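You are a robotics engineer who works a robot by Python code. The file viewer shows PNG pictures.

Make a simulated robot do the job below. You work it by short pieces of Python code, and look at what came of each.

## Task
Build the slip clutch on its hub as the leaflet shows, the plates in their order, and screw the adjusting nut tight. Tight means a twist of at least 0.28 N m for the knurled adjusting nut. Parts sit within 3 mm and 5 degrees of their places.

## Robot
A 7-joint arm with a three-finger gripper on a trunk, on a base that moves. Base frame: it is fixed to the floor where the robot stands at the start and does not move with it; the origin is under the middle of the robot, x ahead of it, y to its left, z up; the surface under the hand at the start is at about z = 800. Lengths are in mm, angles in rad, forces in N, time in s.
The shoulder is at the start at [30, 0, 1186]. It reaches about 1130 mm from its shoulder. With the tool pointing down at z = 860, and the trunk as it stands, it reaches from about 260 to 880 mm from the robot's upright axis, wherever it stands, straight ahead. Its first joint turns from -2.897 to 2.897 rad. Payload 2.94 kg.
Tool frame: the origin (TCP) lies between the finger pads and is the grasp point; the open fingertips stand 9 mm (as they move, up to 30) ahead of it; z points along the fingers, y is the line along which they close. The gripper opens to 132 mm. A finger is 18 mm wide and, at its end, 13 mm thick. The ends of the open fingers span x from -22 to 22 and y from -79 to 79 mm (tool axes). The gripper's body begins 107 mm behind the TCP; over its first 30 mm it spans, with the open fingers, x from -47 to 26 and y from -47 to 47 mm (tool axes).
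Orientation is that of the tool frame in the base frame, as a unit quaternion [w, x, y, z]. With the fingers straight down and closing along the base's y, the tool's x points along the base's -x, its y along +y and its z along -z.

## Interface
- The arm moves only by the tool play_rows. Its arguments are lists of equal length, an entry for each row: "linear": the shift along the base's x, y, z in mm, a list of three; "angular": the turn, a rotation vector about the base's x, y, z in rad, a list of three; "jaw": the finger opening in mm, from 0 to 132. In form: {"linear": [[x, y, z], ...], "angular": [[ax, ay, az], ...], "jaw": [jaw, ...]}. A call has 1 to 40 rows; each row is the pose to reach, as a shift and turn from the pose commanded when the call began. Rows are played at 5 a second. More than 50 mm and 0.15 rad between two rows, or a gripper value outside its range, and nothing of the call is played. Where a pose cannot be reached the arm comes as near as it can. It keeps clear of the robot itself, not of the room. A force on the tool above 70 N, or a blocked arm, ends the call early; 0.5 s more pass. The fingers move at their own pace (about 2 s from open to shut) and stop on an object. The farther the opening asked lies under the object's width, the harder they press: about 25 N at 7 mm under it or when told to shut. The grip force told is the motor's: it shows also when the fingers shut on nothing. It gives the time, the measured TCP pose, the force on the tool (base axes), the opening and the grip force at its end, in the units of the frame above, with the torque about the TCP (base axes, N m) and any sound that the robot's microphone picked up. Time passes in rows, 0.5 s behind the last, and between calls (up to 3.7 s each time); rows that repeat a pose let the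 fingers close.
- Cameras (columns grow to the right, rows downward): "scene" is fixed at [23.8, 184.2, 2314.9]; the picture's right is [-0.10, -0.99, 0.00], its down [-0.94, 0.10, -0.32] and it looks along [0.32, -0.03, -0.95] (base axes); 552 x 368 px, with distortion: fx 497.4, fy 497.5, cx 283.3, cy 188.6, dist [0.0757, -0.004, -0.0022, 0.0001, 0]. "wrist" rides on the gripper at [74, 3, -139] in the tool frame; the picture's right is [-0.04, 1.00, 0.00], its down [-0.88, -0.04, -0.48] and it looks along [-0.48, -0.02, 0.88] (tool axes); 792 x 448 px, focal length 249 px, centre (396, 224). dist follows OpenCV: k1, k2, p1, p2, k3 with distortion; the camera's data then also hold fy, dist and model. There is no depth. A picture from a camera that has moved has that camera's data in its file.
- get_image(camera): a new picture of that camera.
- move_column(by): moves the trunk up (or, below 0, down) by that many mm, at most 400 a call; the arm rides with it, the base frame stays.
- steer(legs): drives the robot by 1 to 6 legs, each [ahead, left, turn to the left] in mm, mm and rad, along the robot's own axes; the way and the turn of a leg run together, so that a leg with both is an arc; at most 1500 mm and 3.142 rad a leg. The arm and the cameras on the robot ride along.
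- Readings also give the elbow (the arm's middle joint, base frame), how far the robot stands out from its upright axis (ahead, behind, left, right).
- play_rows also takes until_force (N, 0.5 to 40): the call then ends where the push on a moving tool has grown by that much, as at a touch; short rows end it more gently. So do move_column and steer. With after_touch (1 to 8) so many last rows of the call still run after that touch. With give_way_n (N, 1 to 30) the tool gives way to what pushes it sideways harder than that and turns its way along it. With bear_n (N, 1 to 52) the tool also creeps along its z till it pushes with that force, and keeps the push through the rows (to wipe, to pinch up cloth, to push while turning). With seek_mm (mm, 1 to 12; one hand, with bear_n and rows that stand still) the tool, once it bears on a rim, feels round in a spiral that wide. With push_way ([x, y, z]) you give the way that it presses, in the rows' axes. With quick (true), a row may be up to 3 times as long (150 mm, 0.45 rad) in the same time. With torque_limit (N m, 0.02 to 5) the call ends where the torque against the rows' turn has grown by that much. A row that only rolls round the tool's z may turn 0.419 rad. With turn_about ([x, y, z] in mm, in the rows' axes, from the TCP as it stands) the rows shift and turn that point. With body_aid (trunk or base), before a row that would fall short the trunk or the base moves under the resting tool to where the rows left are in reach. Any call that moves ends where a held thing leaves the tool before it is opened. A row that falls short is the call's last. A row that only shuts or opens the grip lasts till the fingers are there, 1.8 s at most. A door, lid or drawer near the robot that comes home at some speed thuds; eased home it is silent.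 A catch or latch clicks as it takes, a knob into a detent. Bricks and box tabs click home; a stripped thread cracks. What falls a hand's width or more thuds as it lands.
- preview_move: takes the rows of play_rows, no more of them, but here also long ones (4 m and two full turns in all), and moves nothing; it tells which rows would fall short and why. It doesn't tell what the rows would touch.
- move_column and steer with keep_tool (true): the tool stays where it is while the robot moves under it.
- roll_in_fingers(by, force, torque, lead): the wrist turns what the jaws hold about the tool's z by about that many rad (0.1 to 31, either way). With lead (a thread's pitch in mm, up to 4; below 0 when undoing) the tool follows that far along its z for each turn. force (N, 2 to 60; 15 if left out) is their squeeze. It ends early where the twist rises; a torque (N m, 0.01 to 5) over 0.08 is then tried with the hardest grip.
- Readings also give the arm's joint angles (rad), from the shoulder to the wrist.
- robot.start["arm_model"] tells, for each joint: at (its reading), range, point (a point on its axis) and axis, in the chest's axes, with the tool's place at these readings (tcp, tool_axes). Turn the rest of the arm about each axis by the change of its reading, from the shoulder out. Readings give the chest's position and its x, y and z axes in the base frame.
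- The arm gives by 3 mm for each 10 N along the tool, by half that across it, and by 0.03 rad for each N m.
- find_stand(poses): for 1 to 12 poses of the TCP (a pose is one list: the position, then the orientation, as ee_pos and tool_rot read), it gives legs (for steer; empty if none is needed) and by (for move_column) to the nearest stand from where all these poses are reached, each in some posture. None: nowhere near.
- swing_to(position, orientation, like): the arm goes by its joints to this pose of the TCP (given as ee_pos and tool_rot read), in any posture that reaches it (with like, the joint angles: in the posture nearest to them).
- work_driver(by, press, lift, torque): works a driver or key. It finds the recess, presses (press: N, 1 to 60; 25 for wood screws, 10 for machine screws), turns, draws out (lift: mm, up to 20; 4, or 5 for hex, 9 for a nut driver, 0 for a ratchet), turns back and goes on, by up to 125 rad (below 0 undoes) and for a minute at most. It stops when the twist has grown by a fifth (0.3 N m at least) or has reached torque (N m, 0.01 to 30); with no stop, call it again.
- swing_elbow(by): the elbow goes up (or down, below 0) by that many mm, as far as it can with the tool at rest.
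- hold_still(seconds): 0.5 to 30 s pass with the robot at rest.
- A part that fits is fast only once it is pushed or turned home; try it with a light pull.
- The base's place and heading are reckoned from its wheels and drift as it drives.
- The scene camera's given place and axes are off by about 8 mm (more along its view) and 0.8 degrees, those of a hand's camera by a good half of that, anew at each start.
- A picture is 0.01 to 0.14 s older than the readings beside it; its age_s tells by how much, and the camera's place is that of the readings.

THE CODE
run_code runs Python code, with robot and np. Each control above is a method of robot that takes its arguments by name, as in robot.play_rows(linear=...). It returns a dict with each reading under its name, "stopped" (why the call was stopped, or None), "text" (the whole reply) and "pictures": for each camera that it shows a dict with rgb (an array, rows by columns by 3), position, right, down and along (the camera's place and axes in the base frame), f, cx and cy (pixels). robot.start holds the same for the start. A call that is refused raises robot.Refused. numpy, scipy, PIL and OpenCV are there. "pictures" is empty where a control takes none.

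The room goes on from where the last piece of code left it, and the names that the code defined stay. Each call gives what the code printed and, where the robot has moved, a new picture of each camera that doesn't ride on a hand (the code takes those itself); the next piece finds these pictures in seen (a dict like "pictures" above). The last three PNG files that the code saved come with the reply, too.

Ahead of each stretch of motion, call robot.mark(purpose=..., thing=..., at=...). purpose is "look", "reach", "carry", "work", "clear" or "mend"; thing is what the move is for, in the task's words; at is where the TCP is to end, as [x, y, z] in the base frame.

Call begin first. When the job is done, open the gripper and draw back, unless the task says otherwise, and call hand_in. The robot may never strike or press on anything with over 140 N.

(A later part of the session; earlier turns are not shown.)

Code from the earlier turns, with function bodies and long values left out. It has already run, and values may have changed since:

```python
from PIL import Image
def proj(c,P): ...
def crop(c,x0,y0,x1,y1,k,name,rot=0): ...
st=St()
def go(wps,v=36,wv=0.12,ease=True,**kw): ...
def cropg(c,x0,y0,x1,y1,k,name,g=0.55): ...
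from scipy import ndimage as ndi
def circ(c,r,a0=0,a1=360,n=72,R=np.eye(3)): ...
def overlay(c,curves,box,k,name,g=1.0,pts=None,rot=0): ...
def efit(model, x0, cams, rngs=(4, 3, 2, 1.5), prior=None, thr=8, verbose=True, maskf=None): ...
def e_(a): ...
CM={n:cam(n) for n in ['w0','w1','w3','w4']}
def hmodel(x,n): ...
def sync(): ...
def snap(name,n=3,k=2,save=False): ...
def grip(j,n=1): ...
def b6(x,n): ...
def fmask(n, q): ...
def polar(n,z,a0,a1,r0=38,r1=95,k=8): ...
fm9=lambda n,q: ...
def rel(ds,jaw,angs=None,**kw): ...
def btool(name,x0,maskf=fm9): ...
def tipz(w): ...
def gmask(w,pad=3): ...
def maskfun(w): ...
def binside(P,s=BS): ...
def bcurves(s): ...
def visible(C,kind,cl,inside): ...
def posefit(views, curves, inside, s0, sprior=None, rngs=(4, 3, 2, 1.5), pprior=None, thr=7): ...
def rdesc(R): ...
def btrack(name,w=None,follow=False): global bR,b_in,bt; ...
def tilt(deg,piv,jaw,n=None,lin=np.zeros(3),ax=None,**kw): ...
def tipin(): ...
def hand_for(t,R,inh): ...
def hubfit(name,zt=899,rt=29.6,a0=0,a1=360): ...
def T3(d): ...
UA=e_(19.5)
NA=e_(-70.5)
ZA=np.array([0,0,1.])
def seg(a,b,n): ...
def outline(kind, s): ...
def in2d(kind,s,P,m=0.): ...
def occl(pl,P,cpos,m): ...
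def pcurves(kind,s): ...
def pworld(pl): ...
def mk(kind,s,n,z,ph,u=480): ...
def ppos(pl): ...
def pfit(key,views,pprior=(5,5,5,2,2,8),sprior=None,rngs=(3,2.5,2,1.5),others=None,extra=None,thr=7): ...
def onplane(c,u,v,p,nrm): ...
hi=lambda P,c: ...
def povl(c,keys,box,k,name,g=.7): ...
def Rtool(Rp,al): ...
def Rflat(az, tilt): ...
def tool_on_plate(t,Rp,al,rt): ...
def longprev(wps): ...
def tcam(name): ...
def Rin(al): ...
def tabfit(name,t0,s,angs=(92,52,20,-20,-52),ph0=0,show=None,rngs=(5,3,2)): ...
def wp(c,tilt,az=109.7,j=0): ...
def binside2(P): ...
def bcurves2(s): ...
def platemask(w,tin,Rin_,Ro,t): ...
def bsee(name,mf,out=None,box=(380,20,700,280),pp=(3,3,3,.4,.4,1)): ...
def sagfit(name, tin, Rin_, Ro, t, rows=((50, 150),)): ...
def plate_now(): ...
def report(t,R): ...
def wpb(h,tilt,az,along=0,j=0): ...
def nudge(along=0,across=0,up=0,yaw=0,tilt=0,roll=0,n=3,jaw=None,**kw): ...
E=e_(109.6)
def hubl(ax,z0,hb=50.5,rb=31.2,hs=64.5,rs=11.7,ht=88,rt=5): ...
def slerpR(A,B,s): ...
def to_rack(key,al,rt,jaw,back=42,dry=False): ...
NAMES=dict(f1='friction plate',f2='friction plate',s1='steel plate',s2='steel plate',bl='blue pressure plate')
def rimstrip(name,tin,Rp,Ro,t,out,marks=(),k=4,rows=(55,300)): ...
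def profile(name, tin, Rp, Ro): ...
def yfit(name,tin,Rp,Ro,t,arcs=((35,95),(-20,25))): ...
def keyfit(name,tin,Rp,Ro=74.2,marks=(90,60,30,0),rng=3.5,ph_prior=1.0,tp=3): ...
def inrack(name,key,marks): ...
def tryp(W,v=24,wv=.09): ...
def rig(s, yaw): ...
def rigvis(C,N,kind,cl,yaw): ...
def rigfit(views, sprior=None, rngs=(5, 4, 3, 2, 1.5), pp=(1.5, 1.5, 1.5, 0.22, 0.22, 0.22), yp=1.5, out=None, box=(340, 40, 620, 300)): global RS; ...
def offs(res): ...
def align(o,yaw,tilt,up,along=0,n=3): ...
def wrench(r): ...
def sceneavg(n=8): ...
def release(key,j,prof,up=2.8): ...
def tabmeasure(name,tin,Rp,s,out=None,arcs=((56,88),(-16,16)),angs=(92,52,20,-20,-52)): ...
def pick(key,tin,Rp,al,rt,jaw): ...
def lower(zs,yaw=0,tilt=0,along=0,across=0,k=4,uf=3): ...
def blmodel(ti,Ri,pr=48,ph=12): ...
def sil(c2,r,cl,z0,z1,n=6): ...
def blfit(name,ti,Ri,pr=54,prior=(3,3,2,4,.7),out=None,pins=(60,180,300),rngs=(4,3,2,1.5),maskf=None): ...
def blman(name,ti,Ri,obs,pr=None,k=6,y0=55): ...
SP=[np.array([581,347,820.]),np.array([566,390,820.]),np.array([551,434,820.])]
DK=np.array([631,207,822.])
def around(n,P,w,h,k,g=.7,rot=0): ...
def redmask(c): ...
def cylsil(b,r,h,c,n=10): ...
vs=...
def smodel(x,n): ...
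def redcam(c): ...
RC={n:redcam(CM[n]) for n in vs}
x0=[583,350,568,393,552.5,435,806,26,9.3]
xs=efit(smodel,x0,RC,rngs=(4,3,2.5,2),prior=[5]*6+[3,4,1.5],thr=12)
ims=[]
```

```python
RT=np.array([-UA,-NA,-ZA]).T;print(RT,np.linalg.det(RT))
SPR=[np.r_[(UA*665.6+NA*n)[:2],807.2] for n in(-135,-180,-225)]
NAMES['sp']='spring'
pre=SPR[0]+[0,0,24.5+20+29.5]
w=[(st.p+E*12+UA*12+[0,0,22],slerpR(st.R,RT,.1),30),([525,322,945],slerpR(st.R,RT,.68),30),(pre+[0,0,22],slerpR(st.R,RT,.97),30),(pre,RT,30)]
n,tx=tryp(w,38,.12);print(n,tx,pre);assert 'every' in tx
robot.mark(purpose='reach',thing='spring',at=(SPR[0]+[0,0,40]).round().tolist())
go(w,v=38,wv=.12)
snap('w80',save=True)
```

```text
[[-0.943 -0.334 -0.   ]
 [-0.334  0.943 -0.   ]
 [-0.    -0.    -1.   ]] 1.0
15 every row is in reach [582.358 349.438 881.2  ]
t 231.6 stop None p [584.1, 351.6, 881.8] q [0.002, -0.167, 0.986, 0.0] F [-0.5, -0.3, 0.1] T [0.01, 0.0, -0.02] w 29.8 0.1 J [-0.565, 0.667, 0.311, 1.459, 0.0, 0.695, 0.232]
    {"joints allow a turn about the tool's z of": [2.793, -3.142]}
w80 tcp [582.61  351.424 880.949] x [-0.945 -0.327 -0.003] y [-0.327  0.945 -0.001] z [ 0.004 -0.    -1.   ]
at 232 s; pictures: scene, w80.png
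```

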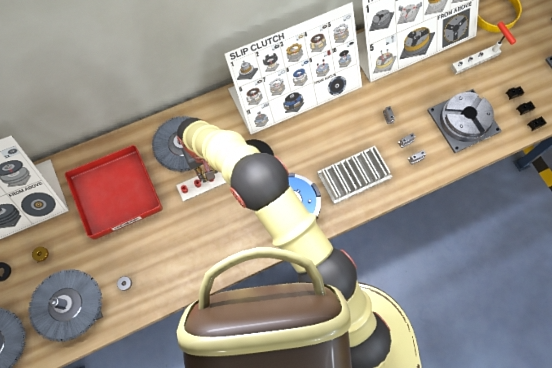

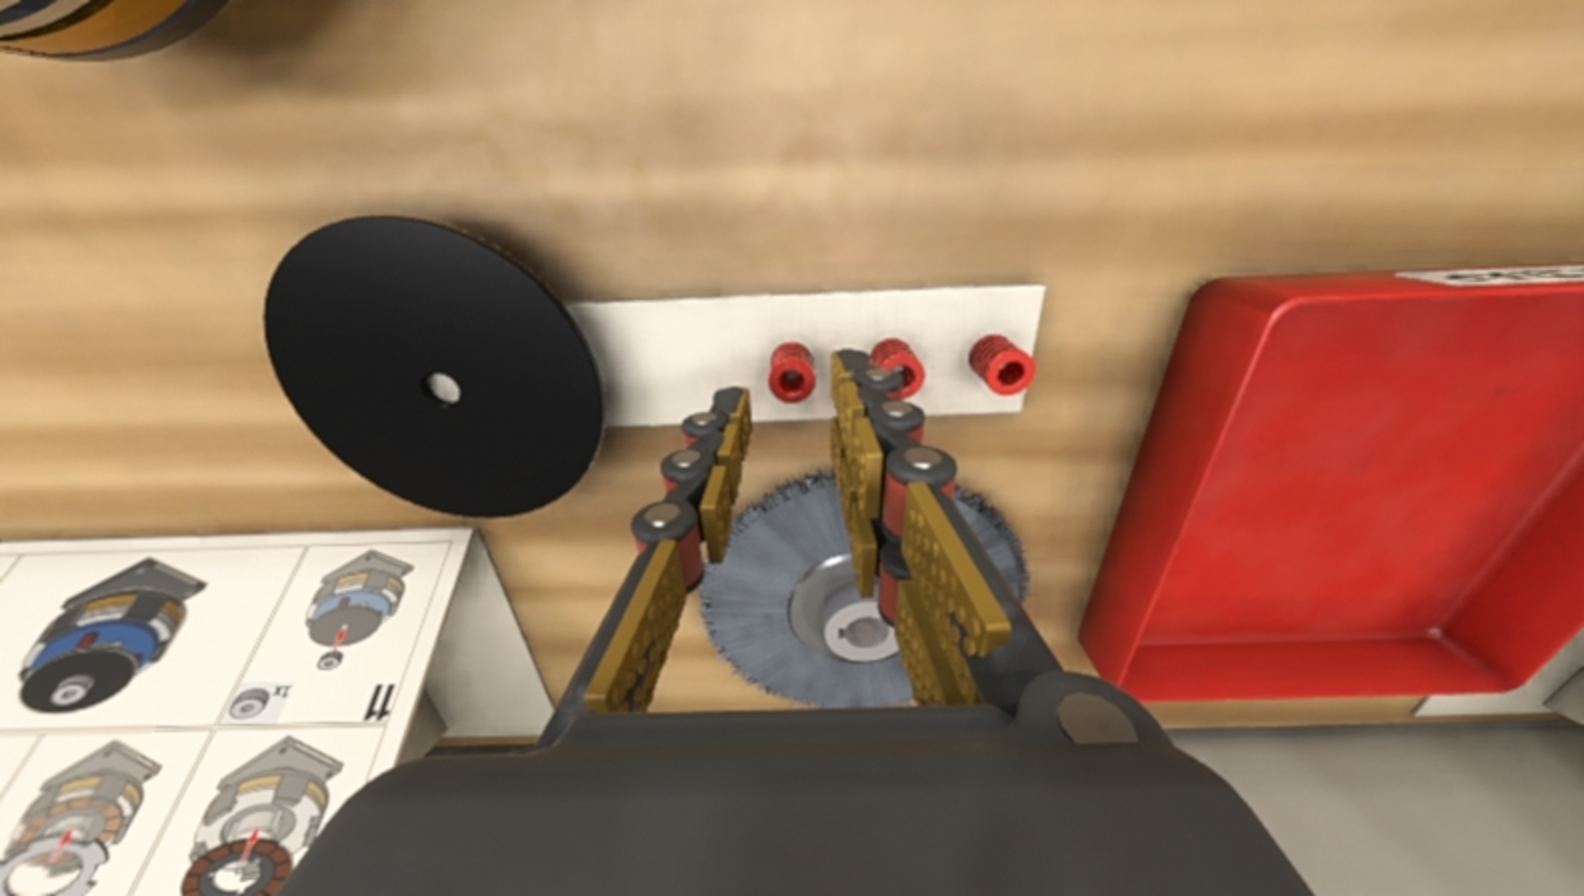

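```python
def springfit(name,idx,w=30,out='a.png',pr=(3,3,.7,.5,.3)):
    c=CM[name];rc=redcam(c);mf=maskfun(w)
    def model(x,n):
        L=[]
        for i in idx: L+=cylsil(SPR[i]+[x[0],x[1],x[2]],x[4],x[3],c,6)
        return L
    x=efit(model,[0,0,0,24.3,9.2],{name:rc},rngs=(4,3,2,1.5),prior=pr,thr=12,maskf=mf)
    b=SPR[idx[0]]+x[:3];u=proj(c,b[None])[0].astype(int)
    if out: overlay(c,model(x,0)+[circ(b+[0,0,x[3]],5.2)],(u[0]-30,u[1]-25,u[0]+135,u[1]+45),9,out,.8)
    print('spring base',b,'in tool',st.R.T@(b-st.p));return b,x
b,x=springfit('w80',(0,2))
def dmodel(x,n):
    c=CM[n];b=np.array(x[:3]);d=c['position']-b;a=np.degrees(np.arctan2(d[1],d[0]))
    return [circ(b,x[3],a+100,a+260,40),circ(b-[0,0,x[4]],x[3],a-75,a+75,40)]
xd=efit(dmodel,[631,207,825,62,4],{n:CM[n] for n in('w80','w8','w3','w57','w75','w28','w1')},rngs=(7,5,3,2),prior=[5,5,5,5,1.5],thr=12)
c=CM['w80'];overlay(c,dmodel(xd,'w80')+[circ(xd[:3],7)],(120,95,320,270),7,'b.png',.45)
print(xd[:2]@UA[:2],xd[:2]@NA[:2])
```

```text
fit [-0.039  1.862 -0.291 24.335  9.565] n 93 med 0.12 sd [0.083 0.085 0.305 0.323 0.056]
spring base [582.319 351.301 806.909] in tool [ 0.559  0.078 74.039]
fit [632.43  208.338 826.241  66.918   5.225] n 476 med 0.32 sd [0.082 0.07  0.125 0.091 0.229]
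665.6995828786925 14.721652700356016
at 232 s; pictures: a.png, b.png
```

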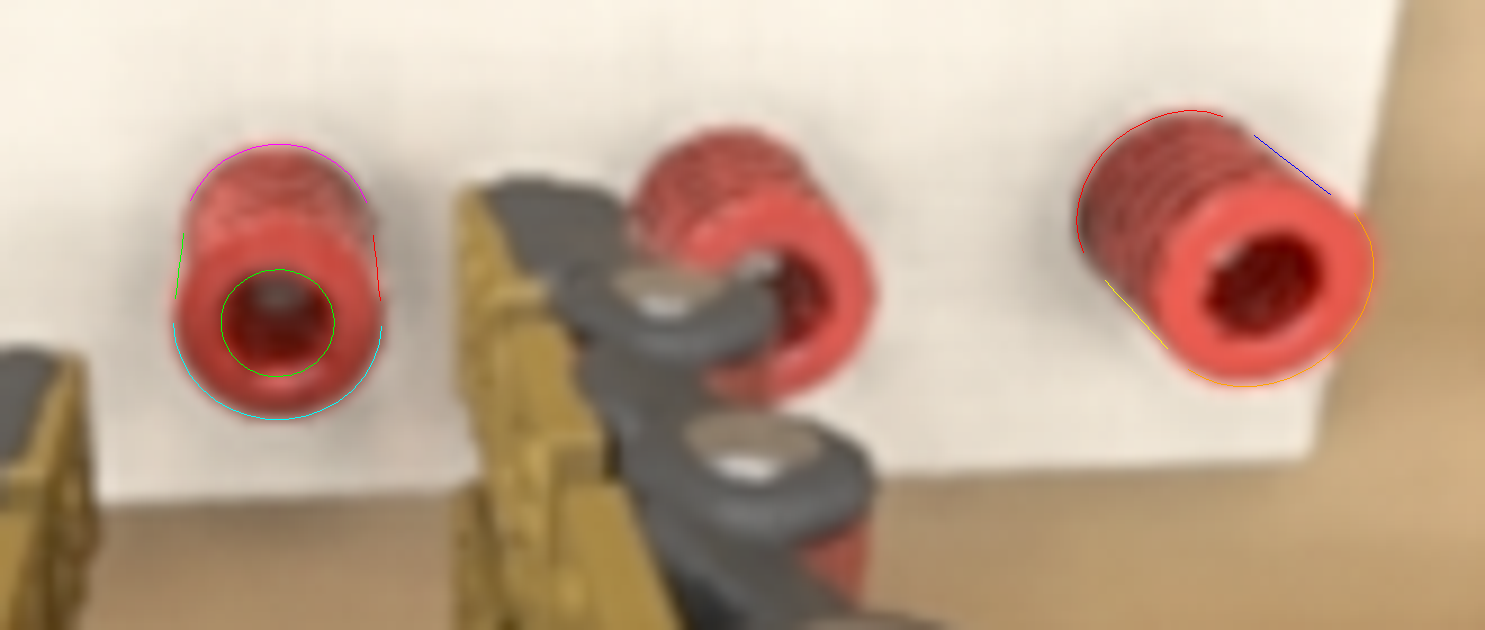

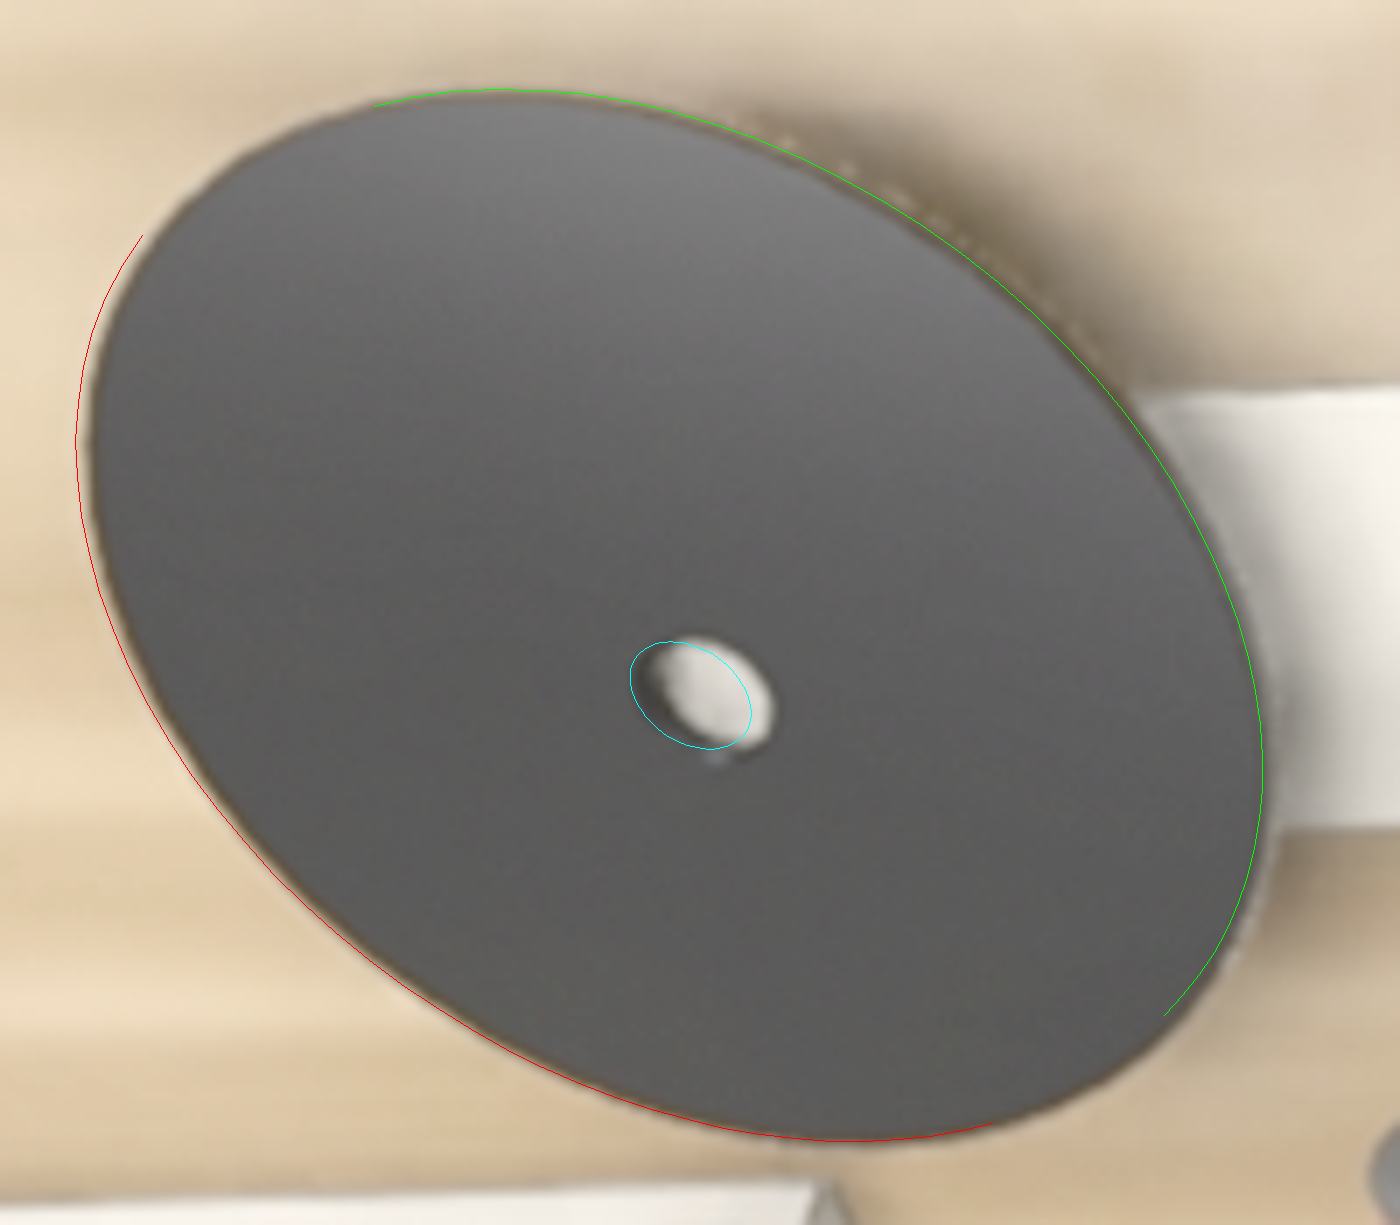

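```python
HC=np.array([456.6,105.2,0]);ZB=897.0
PINS=[HC+54.3*e_(a)+ZA*ZB for a in (19.5,259.5,139.5)]
def getspring(b,pin,j0=30):
    tg=b+[0,0,40]
    r=go([(tg+[0,0,18],RT,j0),(tg,RT,j0-2)],v=14)
    assert np.linalg.norm(r['contact_force'])<3
    grip(12);sync();sin_=st.R.T@(b-st.p);print('in tool',sin_)
    up=pin+[0,0,50+sin_[2]]
    robot.mark(purpose='carry',thing='spring',at=(pin+[0,0,sin_[2]]).round().tolist())
    r=rel([[0,0,z] for z in (2,6,12,20)],12,until_force=8)
    assert r['stopped'] is None
    return sin_,up
sin_,up=getspring(b,PINS[0])
w=[(st.p*[1,1,0]*.9+up*[1,1,0]*.1+[0,0,935],RT,12),(st.p*[1,1,0]*.55+up*[1,1,0]*.45+[0,0,992],RT,12),(up,RT,12)]
go(w,v=34)
snap('w81',save=True)
```

```text
t 233.6 stop None p [582.2, 351.1, 846.4] q [-0.001, -0.17, 0.985, 0.0] F [0.1, 0.7, 0.2] T [0.0, -0.01, 0.0] w 41.6 0.0 J [-0.564, 0.717, 0.33, 1.436, 0.002, 0.653, 0.22]
    {"joints allow a turn about the tool's z of": [2.793, -3.142]}
t 235.2 stop None p [582.3, 351.3, 846.4] q [-0.003, -0.171, 0.985, 0.0] F [-0.4, -0.5, 0.6] T [0.02, -0.04, -0.01] w 19.6 25.0 J [-0.564, 0.719, 0.328, 1.433, 0.002, 0.66, 0.222]
    {'mean force': [0.0, -0.13, -0.35], "joints allow a turn about the tool's z of": [2.793, -3.142]}
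in tool [-0.957  1.395 39.234]
t 236.5 stop None p [581.3, 349.5, 866.2] q [-0.003, -0.171, 0.985, 0.0] F [0.8, -0.2, -0.3] T [0.01, 0.0, -0.01] w 19.6 25.1 J [-0.564, 0.691, 0.319, 1.443, 0.002, 0.686, 0.222]
    {"joints allow a turn about the tool's z of": [2.793, -3.142]}
t 239.2 stop None p [509.2, 123.0, 988.4] q [0.002, -0.17, 0.985, 0.002] F [0.0, -0.9, 0.0] T [0.0, 0.01, -0.01] w 19.6 24.5 J [-0.251, 0.195, 0.389, 1.895, 0.005, 0.653, -0.094]
    {"joints allow a turn about the tool's z of": [2.967, -2.793]}
w81 tcp [508.367 122.956 986.986] x [-0.943 -0.334 -0.003] y [-0.334  0.943  0.001] z [ 0.002  0.001 -1.   ]
at 239 s; pictures: scene, w81.png
```

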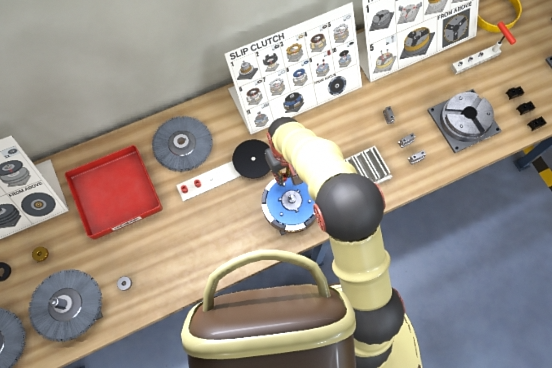

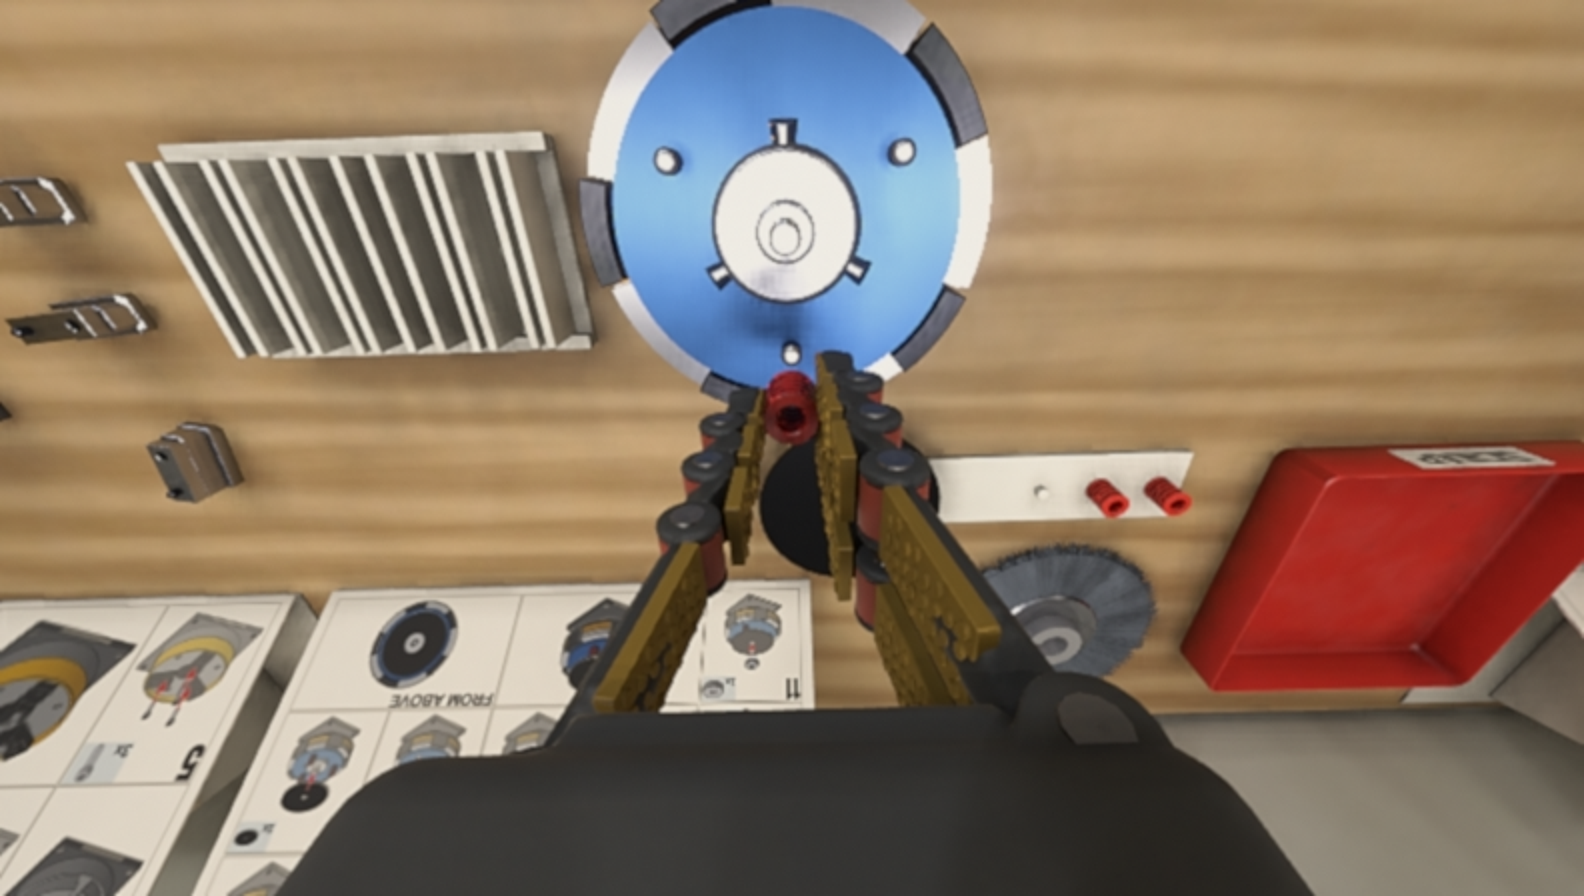

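```python
def topfit(name,w=19.6,out='a.png',skip=(),prior=(3,3,2,2,.4,.6),stud=True,box=None):
    c=CM[name];mf=maskfun(w)
    def model(x,n):
        b=HC+[x[0],x[1],ZB+x[2]];L=[circ(b,74.3+x[4]*0,0,358,120)]
        for a in (19.5,259.5,139.5):
            if a not in skip: L+=cylsil(b+x[5]*e_(a+x[3])+54.3*e_(a+x[3]),4.5+x[4],10.6,c,4)
        return L
    def mk(n,q):
        a=c['rgb'].astype(float);red=ndi.binary_dilation((a[...,0]>2.2*a[...,1])&(a[...,0]>35),iterations=3)
        return mf(n,q)&~red[np.clip(np.round(q[:,1]).astype(int),0,447),np.clip(np.round(q[:,0]).astype(int),0,791)]
    x=efit(model,np.zeros(6),{name:c},rngs=(4,3,2,1.5),prior=prior,thr=10,maskf=mk)
    b=HC+[x[0],x[1],ZB+x[2]];P=[b+(54.3+x[5])*e_(a+x[3]) for a in (19.5,259.5,139.5)]
    u=proj(c,b[None])[0].astype(int)
    if out: overlay(c,model(x,0),box or (u[0]-105,max(0,u[1]-105),u[0]+105,u[1]+115),6,out,.8)
    print('plate',b);[print('  pin',p,'in tool',st.R.T@(p-st.p)) for p in P]
    return b,P
def heldspring(name,z0,out='b.png'):
    c=tcam(name);rc=redcam(c);Rf=np.diag([1,-1,-1.])
    cc=dict(rc);cc['position']=Rf@c['position']
    for k in('right','down','along'): cc[k]=Rf@c[k]
    def model(x,n):
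        b=np.array([x[0],-x[1],-x[2]]);d=cc['position']-b;a=np.degrees(np.arctan2(d[1],d[0]))
        return [circ(b,x[3],a-60,a+60,16),circ(b+[0,0,24.3],x[3],a+130,a+230,16)]
    x=efit(model,[0,0,z0,9.5],{name:cc},rngs=(3,2,1.5),prior=[2,2,.7,.2],thr=5)
    cc['rgb']=c['rgb'];overlay(cc,model(x,0)+[circ([x[0],-x[1],24.3-x[2]],5.2)],(370,160,425,230),14,out,.5);return x[:3]
b,P=topfit('w81');hs=heldspring('w81',39.5)
```

```text
fit [ 0.222 -0.807 -1.46   0.244 -1.86   0.266] n 217 med 0.34 sd [0.044 0.055 0.155 0.073 0.053 0.081]
plate [456.822 104.393 895.54 ]
  pin [508.18  122.826 895.54 ] in tool [ 0.45  -0.107 91.445]
  pin [447.107  50.699 895.54 ] in tool [ 82.105 -47.696  91.214]
  pin [415.18  139.653 895.54 ] in tool [82.491 46.814 91.262]
fit [-0.558 -0.188 39.378  9.601] n 34 med 0.08 sd [0.321 0.105 0.709 0.079]
at 239 s; pictures: a.png, b.png
```

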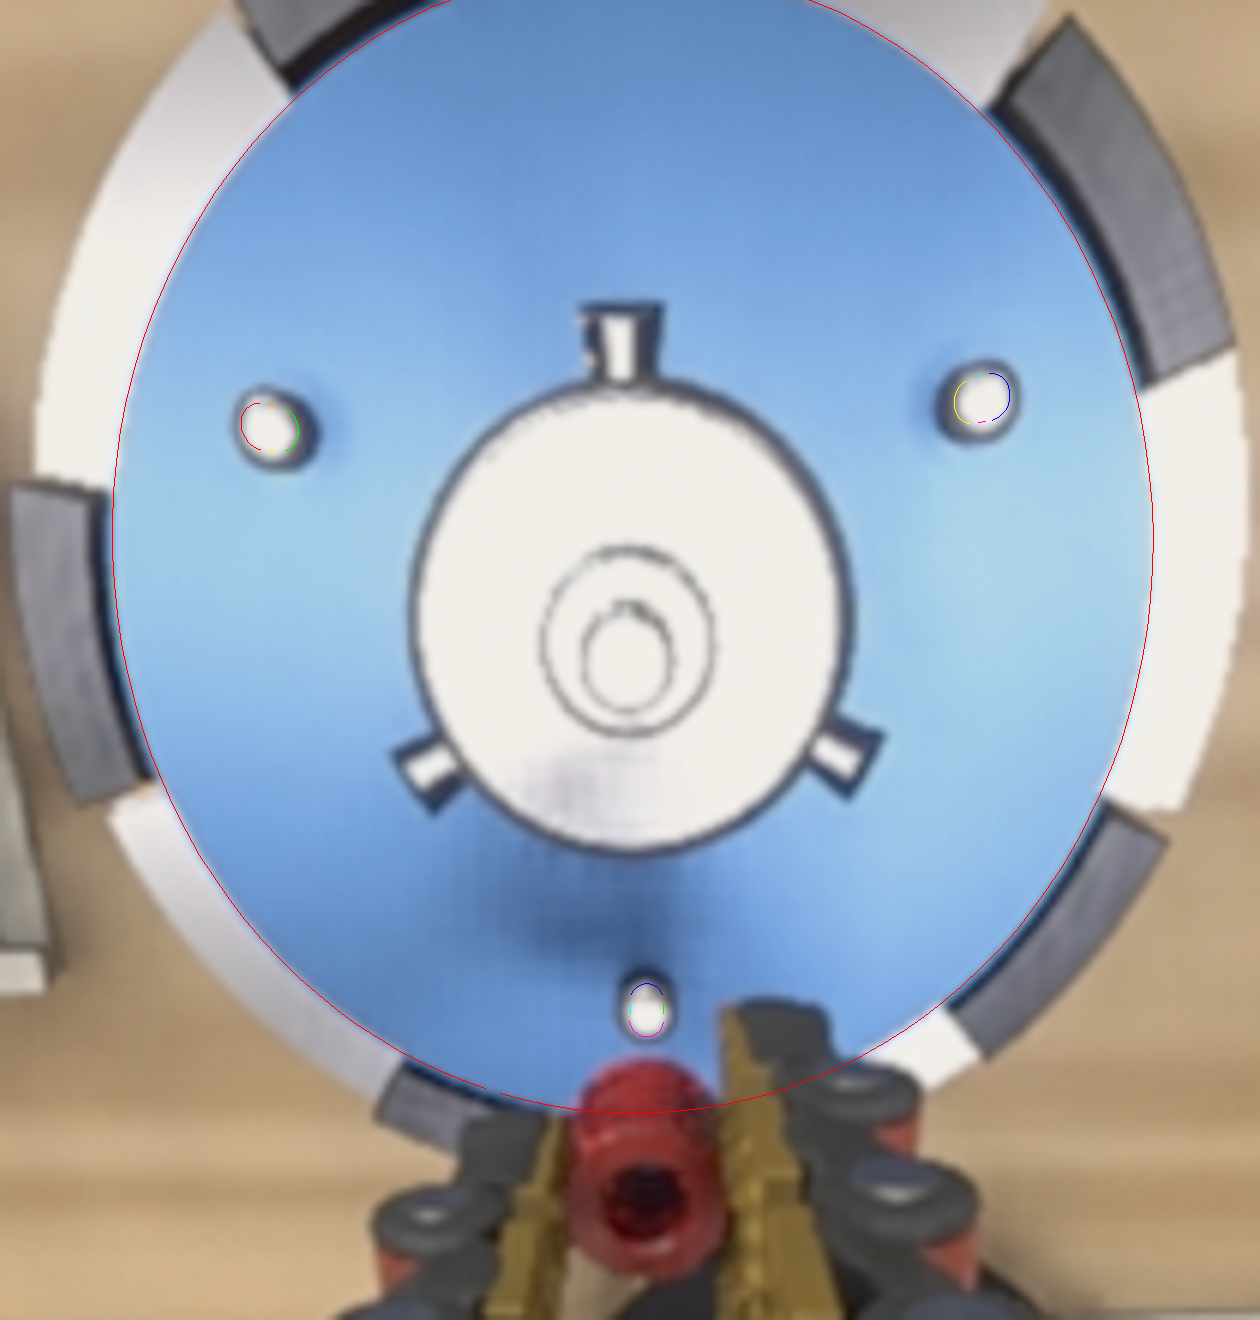

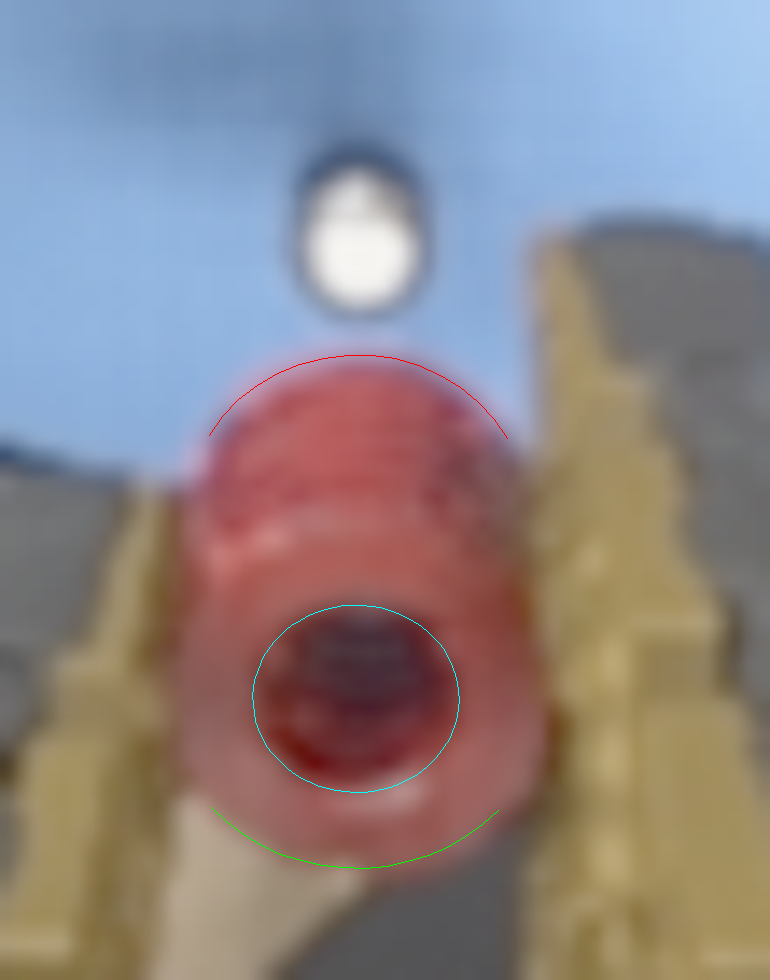

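```python
def setspring(p,hs,corr=(0,0)):
    d=p-(st.p+st.R@hs)+[corr[0],corr[1],0];H=-d[2];print('offset',d)
    zs=np.r_[4,12,21,29,H-17,np.arange(H-14.5,H+1.6,1.6)]
    f=np.minimum(1,(np.arange(len(zs))+1)/4)
    r=rel([[d[0]*s,d[1]*s,-z] for s,z in zip(f,zs)],12,until_force=3.5);sync()
    print('spring foot now',st.p+st.R@hs,'F',r['contact_force']);return r
r=setspring(P[0],hs)
snap('w82');cropg(CM['w82'],340,110,450,240,10,'c.png',.6)
```

```text
offset [ -0.863  -0.191 -52.069]
t 243.3 stop None p [509.0, 124.6, 933.2] q [0.002, -0.17, 0.985, 0.002] F [0.2, -0.3, 1.7] T [-0.08, -0.04, -0.02] w 19.6 24.3 J [-0.251, 0.264, 0.443, 1.883, 0.005, 0.543, -0.094]
    {"joints allow a turn about the tool's z of": [2.967, -2.793]}
spring foot now [507.816 123.607 893.751] F [0.2, -0.3, 1.7]
w82 tcp [507.015 123.52  933.126] x [-0.943 -0.334 -0.006] y [-0.334  0.943  0.   ] z [ 0.005  0.002 -1.   ]
at 243 s; pictures: scene, c.png
```

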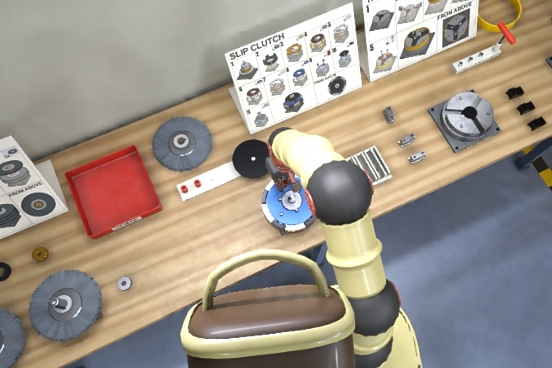

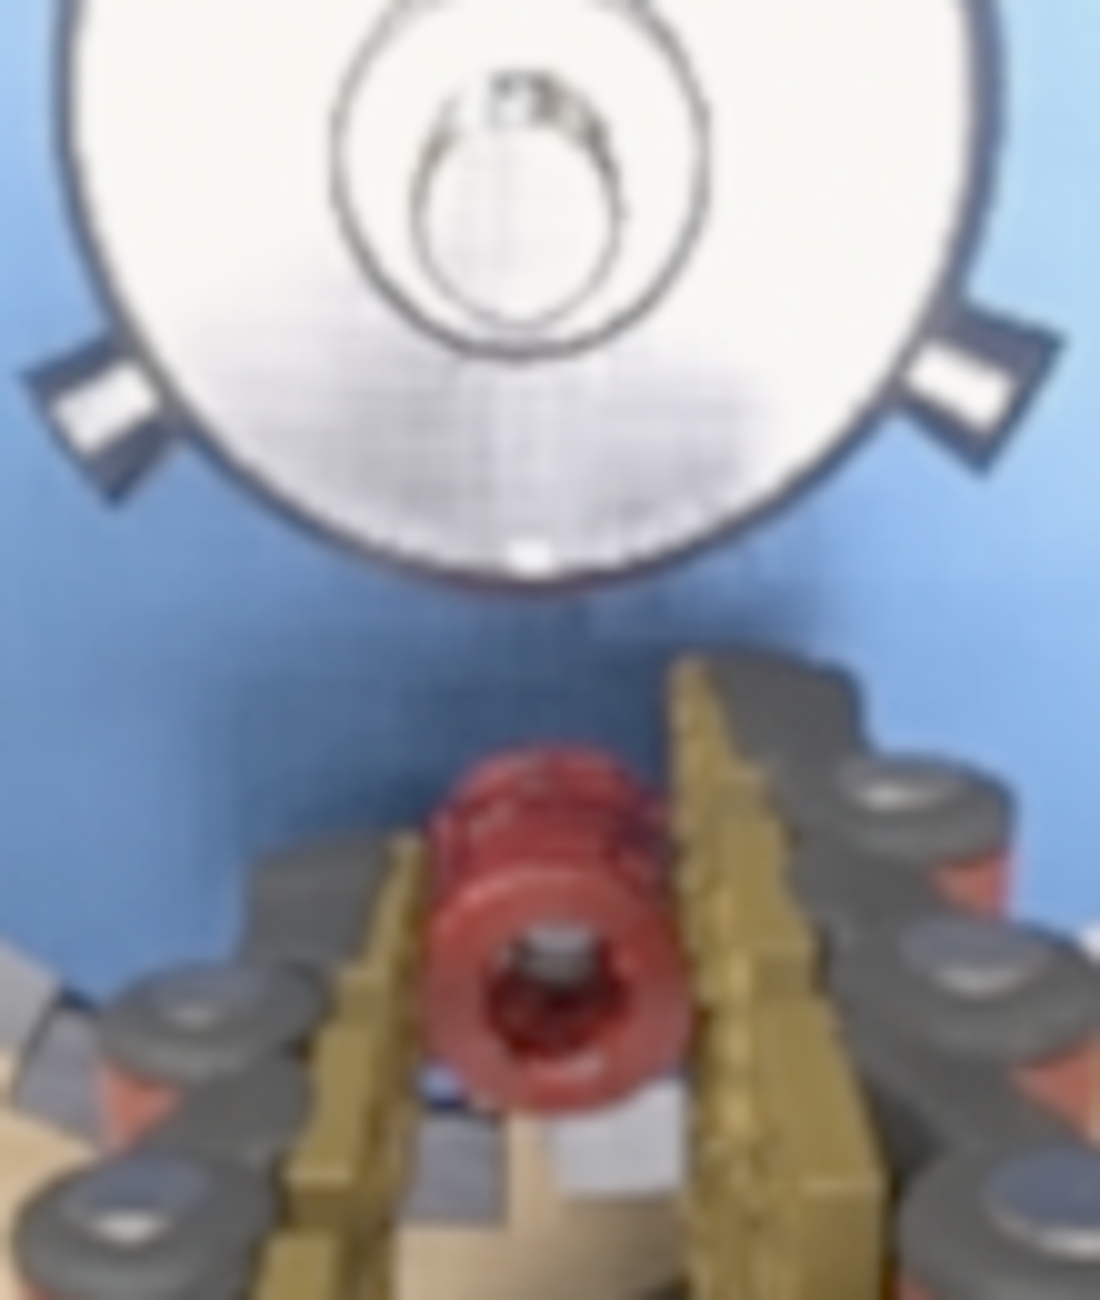

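```python
def nextspring(i,name):
    robot.mark(purpose='clear',thing='spring',at=(st.p+[0,0,45]).round().tolist())
    grip(30)
    pre=SPR[i]+[0,1.5,74]
    robot.mark(purpose='reach',thing='spring',at=(SPR[i]+[0,0,40]).round().tolist())
    p0=st.p.copy()
    w=[(p0+[0,0,30],RT,30),((p0*.9+pre*.1)*[1,1,0]+[0,0,985],RT,30),((p0*.45+pre*.55)*[1,1,0]+[0,0,975],RT,30),(pre+[0,0,18],RT,30),(pre,RT,30)]
    go(w,v=34);snap(name)
nextspring(1,'w83')
b,x=springfit('w83',(1,2))
S=sceneavg(4);crop(S,262,172,322,232,14,'s.png')
```

```text
t 244.1 stop None p [506.9, 124.3, 933.8] q [0.001, -0.17, 0.985, 0.001] F [-0.4, -0.3, 1.6] T [-0.02, 0.04, 0.01] w 30.2 0.0 J [-0.251, 0.265, 0.443, 1.881, 0.003, 0.545, -0.094]
    {'mean force': [0.34, 0.21, 0.41], "joints allow a turn about the tool's z of": [2.967, -2.793]}
t 246.9 stop None p [567.9, 392.3, 881.1] q [0.001, -0.171, 0.985, 0.0] F [0.1, 0.7, -0.2] T [-0.03, -0.04, 0.01] w 30.2 0.1 J [-0.63, 0.674, 0.342, 1.395, 0.0, 0.723, 0.288]
    {"joints allow a turn about the tool's z of": [2.618, -3.316]}
w83 tcp [566.656 393.765 881.08 ] x [-0.942 -0.335 -0.001] y [-0.335  0.942  0.001] z [ 0.001  0.001 -1.   ]
fit [-0.896  2.424  0.704 24.125  9.628] n 64 med 0.1 sd [0.263 0.137 0.782 0.458 0.102]
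spring base [566.441 394.281 807.904] in tool [ 0.111  0.505 73.176]
at 247 s; pictures: scene, a.png, s.png
```

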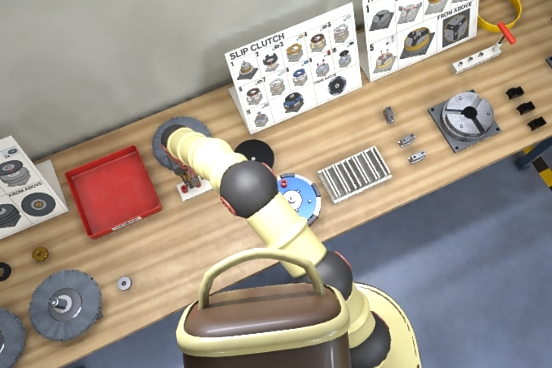

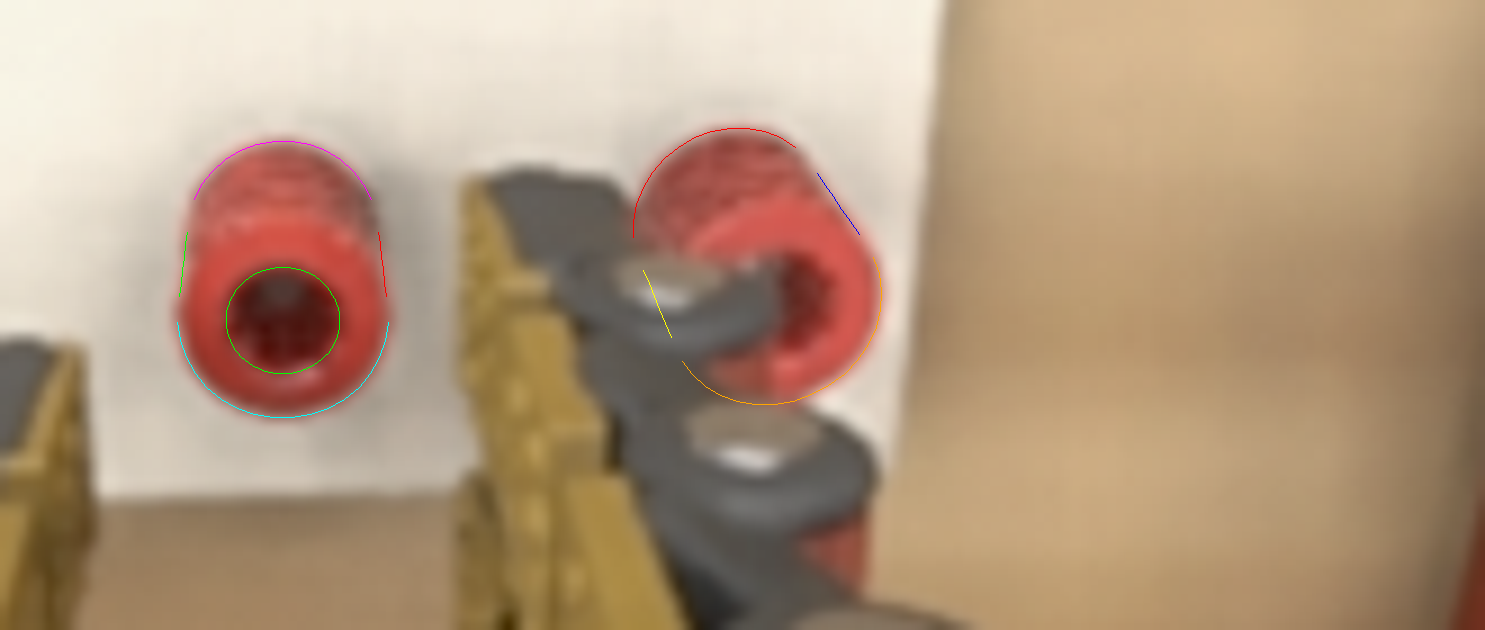

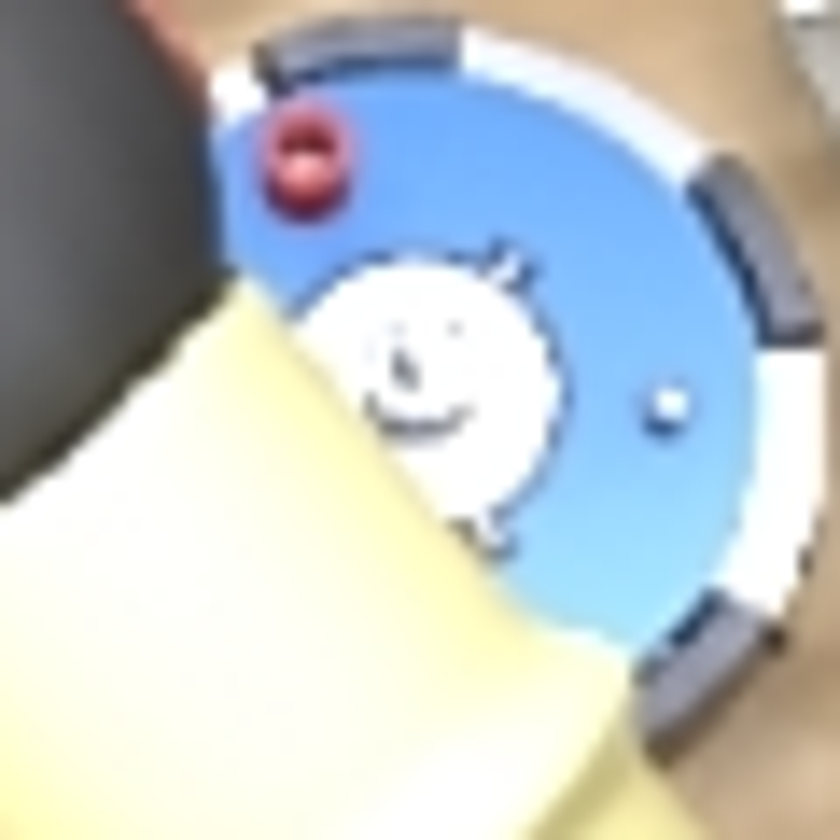

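```python
def getspring(b,pin):
    tg=b+[0,0,40]
    r=go([(tg+[0,0,18],RT,30),(tg,RT,30)],v=14)
    assert np.linalg.norm(r['contact_force'])<3
    grip(12);sync();sin_=st.R.T@(b-st.p);print('in tool',sin_)
    up=pin+[0,0,52+sin_[2]]
    robot.mark(purpose='carry',thing='spring',at=(pin+[0,0,sin_[2]]).round().tolist())
    r=rel([[0,0,z] for z in (2,6,12,20)],12,until_force=8)
    assert r['stopped'] is None
    f=lambda s,z:((st.p*(1-s)+up*s)*[1,1,0]+[0,0,z],RT,12)
    go([f(.08,930),f(.42,1000),f(.85,1000),(up,RT,12)],v=34)
    return sin_
PINS=[np.array(p)*[1,1,0]+[0,0,895.] for p in P];ZB=895.
sin_=getspring(b,PINS[1])
snap('w84',save=True)
b,P=topfit('w84',skip=(19.5,));hs=heldspring('w84',39.5)
```

```text
t 248.2 stop None p [567.5, 392.3, 847.5] q [0.001, -0.171, 0.985, 0.001] F [-0.9, 0.4, -0.3] T [0.0, 0.01, 0.0] w 30.2 0.0 J [-0.63, 0.717, 0.361, 1.375, 0.002, 0.679, 0.288]
    {"joints allow a turn about the tool's z of": [2.618, -3.316]}
t 250.1 stop None p [567.3, 392.5, 847.4] q [0.0, -0.171, 0.985, 0.0] F [0.3, -0.4, -0.2] T [0.0, 0.02, -0.02] w 19.7 25.5 J [-0.63, 0.719, 0.36, 1.374, 0.0, 0.682, 0.288]
    {'mean force': [0.03, 0.18, -0.03], "joints allow a turn about the tool's z of": [2.618, -3.316]}
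in tool [ 0.032  2.46  39.922]
t 251.6 stop None p [568.8, 393.0, 866.5] q [0.0, -0.171, 0.985, 0.0] F [0.9, -0.6, -0.8] T [-0.04, 0.02, -0.03] w 19.7 24.8 J [-0.63, 0.695, 0.351, 1.381, 0.0, 0.71, 0.288]
    {"joints allow a turn about the tool's z of": [2.618, -3.316]}
t 255.1 stop None p [445.5, 51.8, 988.9] q [0.001, -0.166, 0.986, 0.001] F [0.6, 0.4, 0.4] T [0.01, 0.03, -0.01] w 19.7 25.2 J [-0.119, 0.03, 0.483, 2.047, 0.002, 0.574, -0.215]
    {"joints allow a turn about the tool's z of": [3.142, -2.793]}
w84 tcp [444.831  49.923 987.67 ] x [-0.945 -0.327 -0.001] y [-0.327  0.945  0.   ] z [ 0.001  0.    -1.   ]
fit [-1.406 -1.037  2.115  1.646 -1.22  -1.488] n 136 med 0.3 sd [0.077 0.105 0.262 0.118 0.073 0.096]
plate [455.194 104.163 897.115]
  pin [504.45  123.215 897.115] in tool [-80.239  49.733  90.634]
  pin [447.065  51.98  897.115] in tool [-2.698  1.205 90.557]
  pin [414.066 137.295 897.115] in tool [ 0.558 92.621 90.561]
fit [ 0.235 -0.125 39.43   9.54 ] n 36 med 0.06 sd [0.304 0.097 0.678 0.072]
at 255 s; pictures: scene, w84.png, a.png, b.png
```

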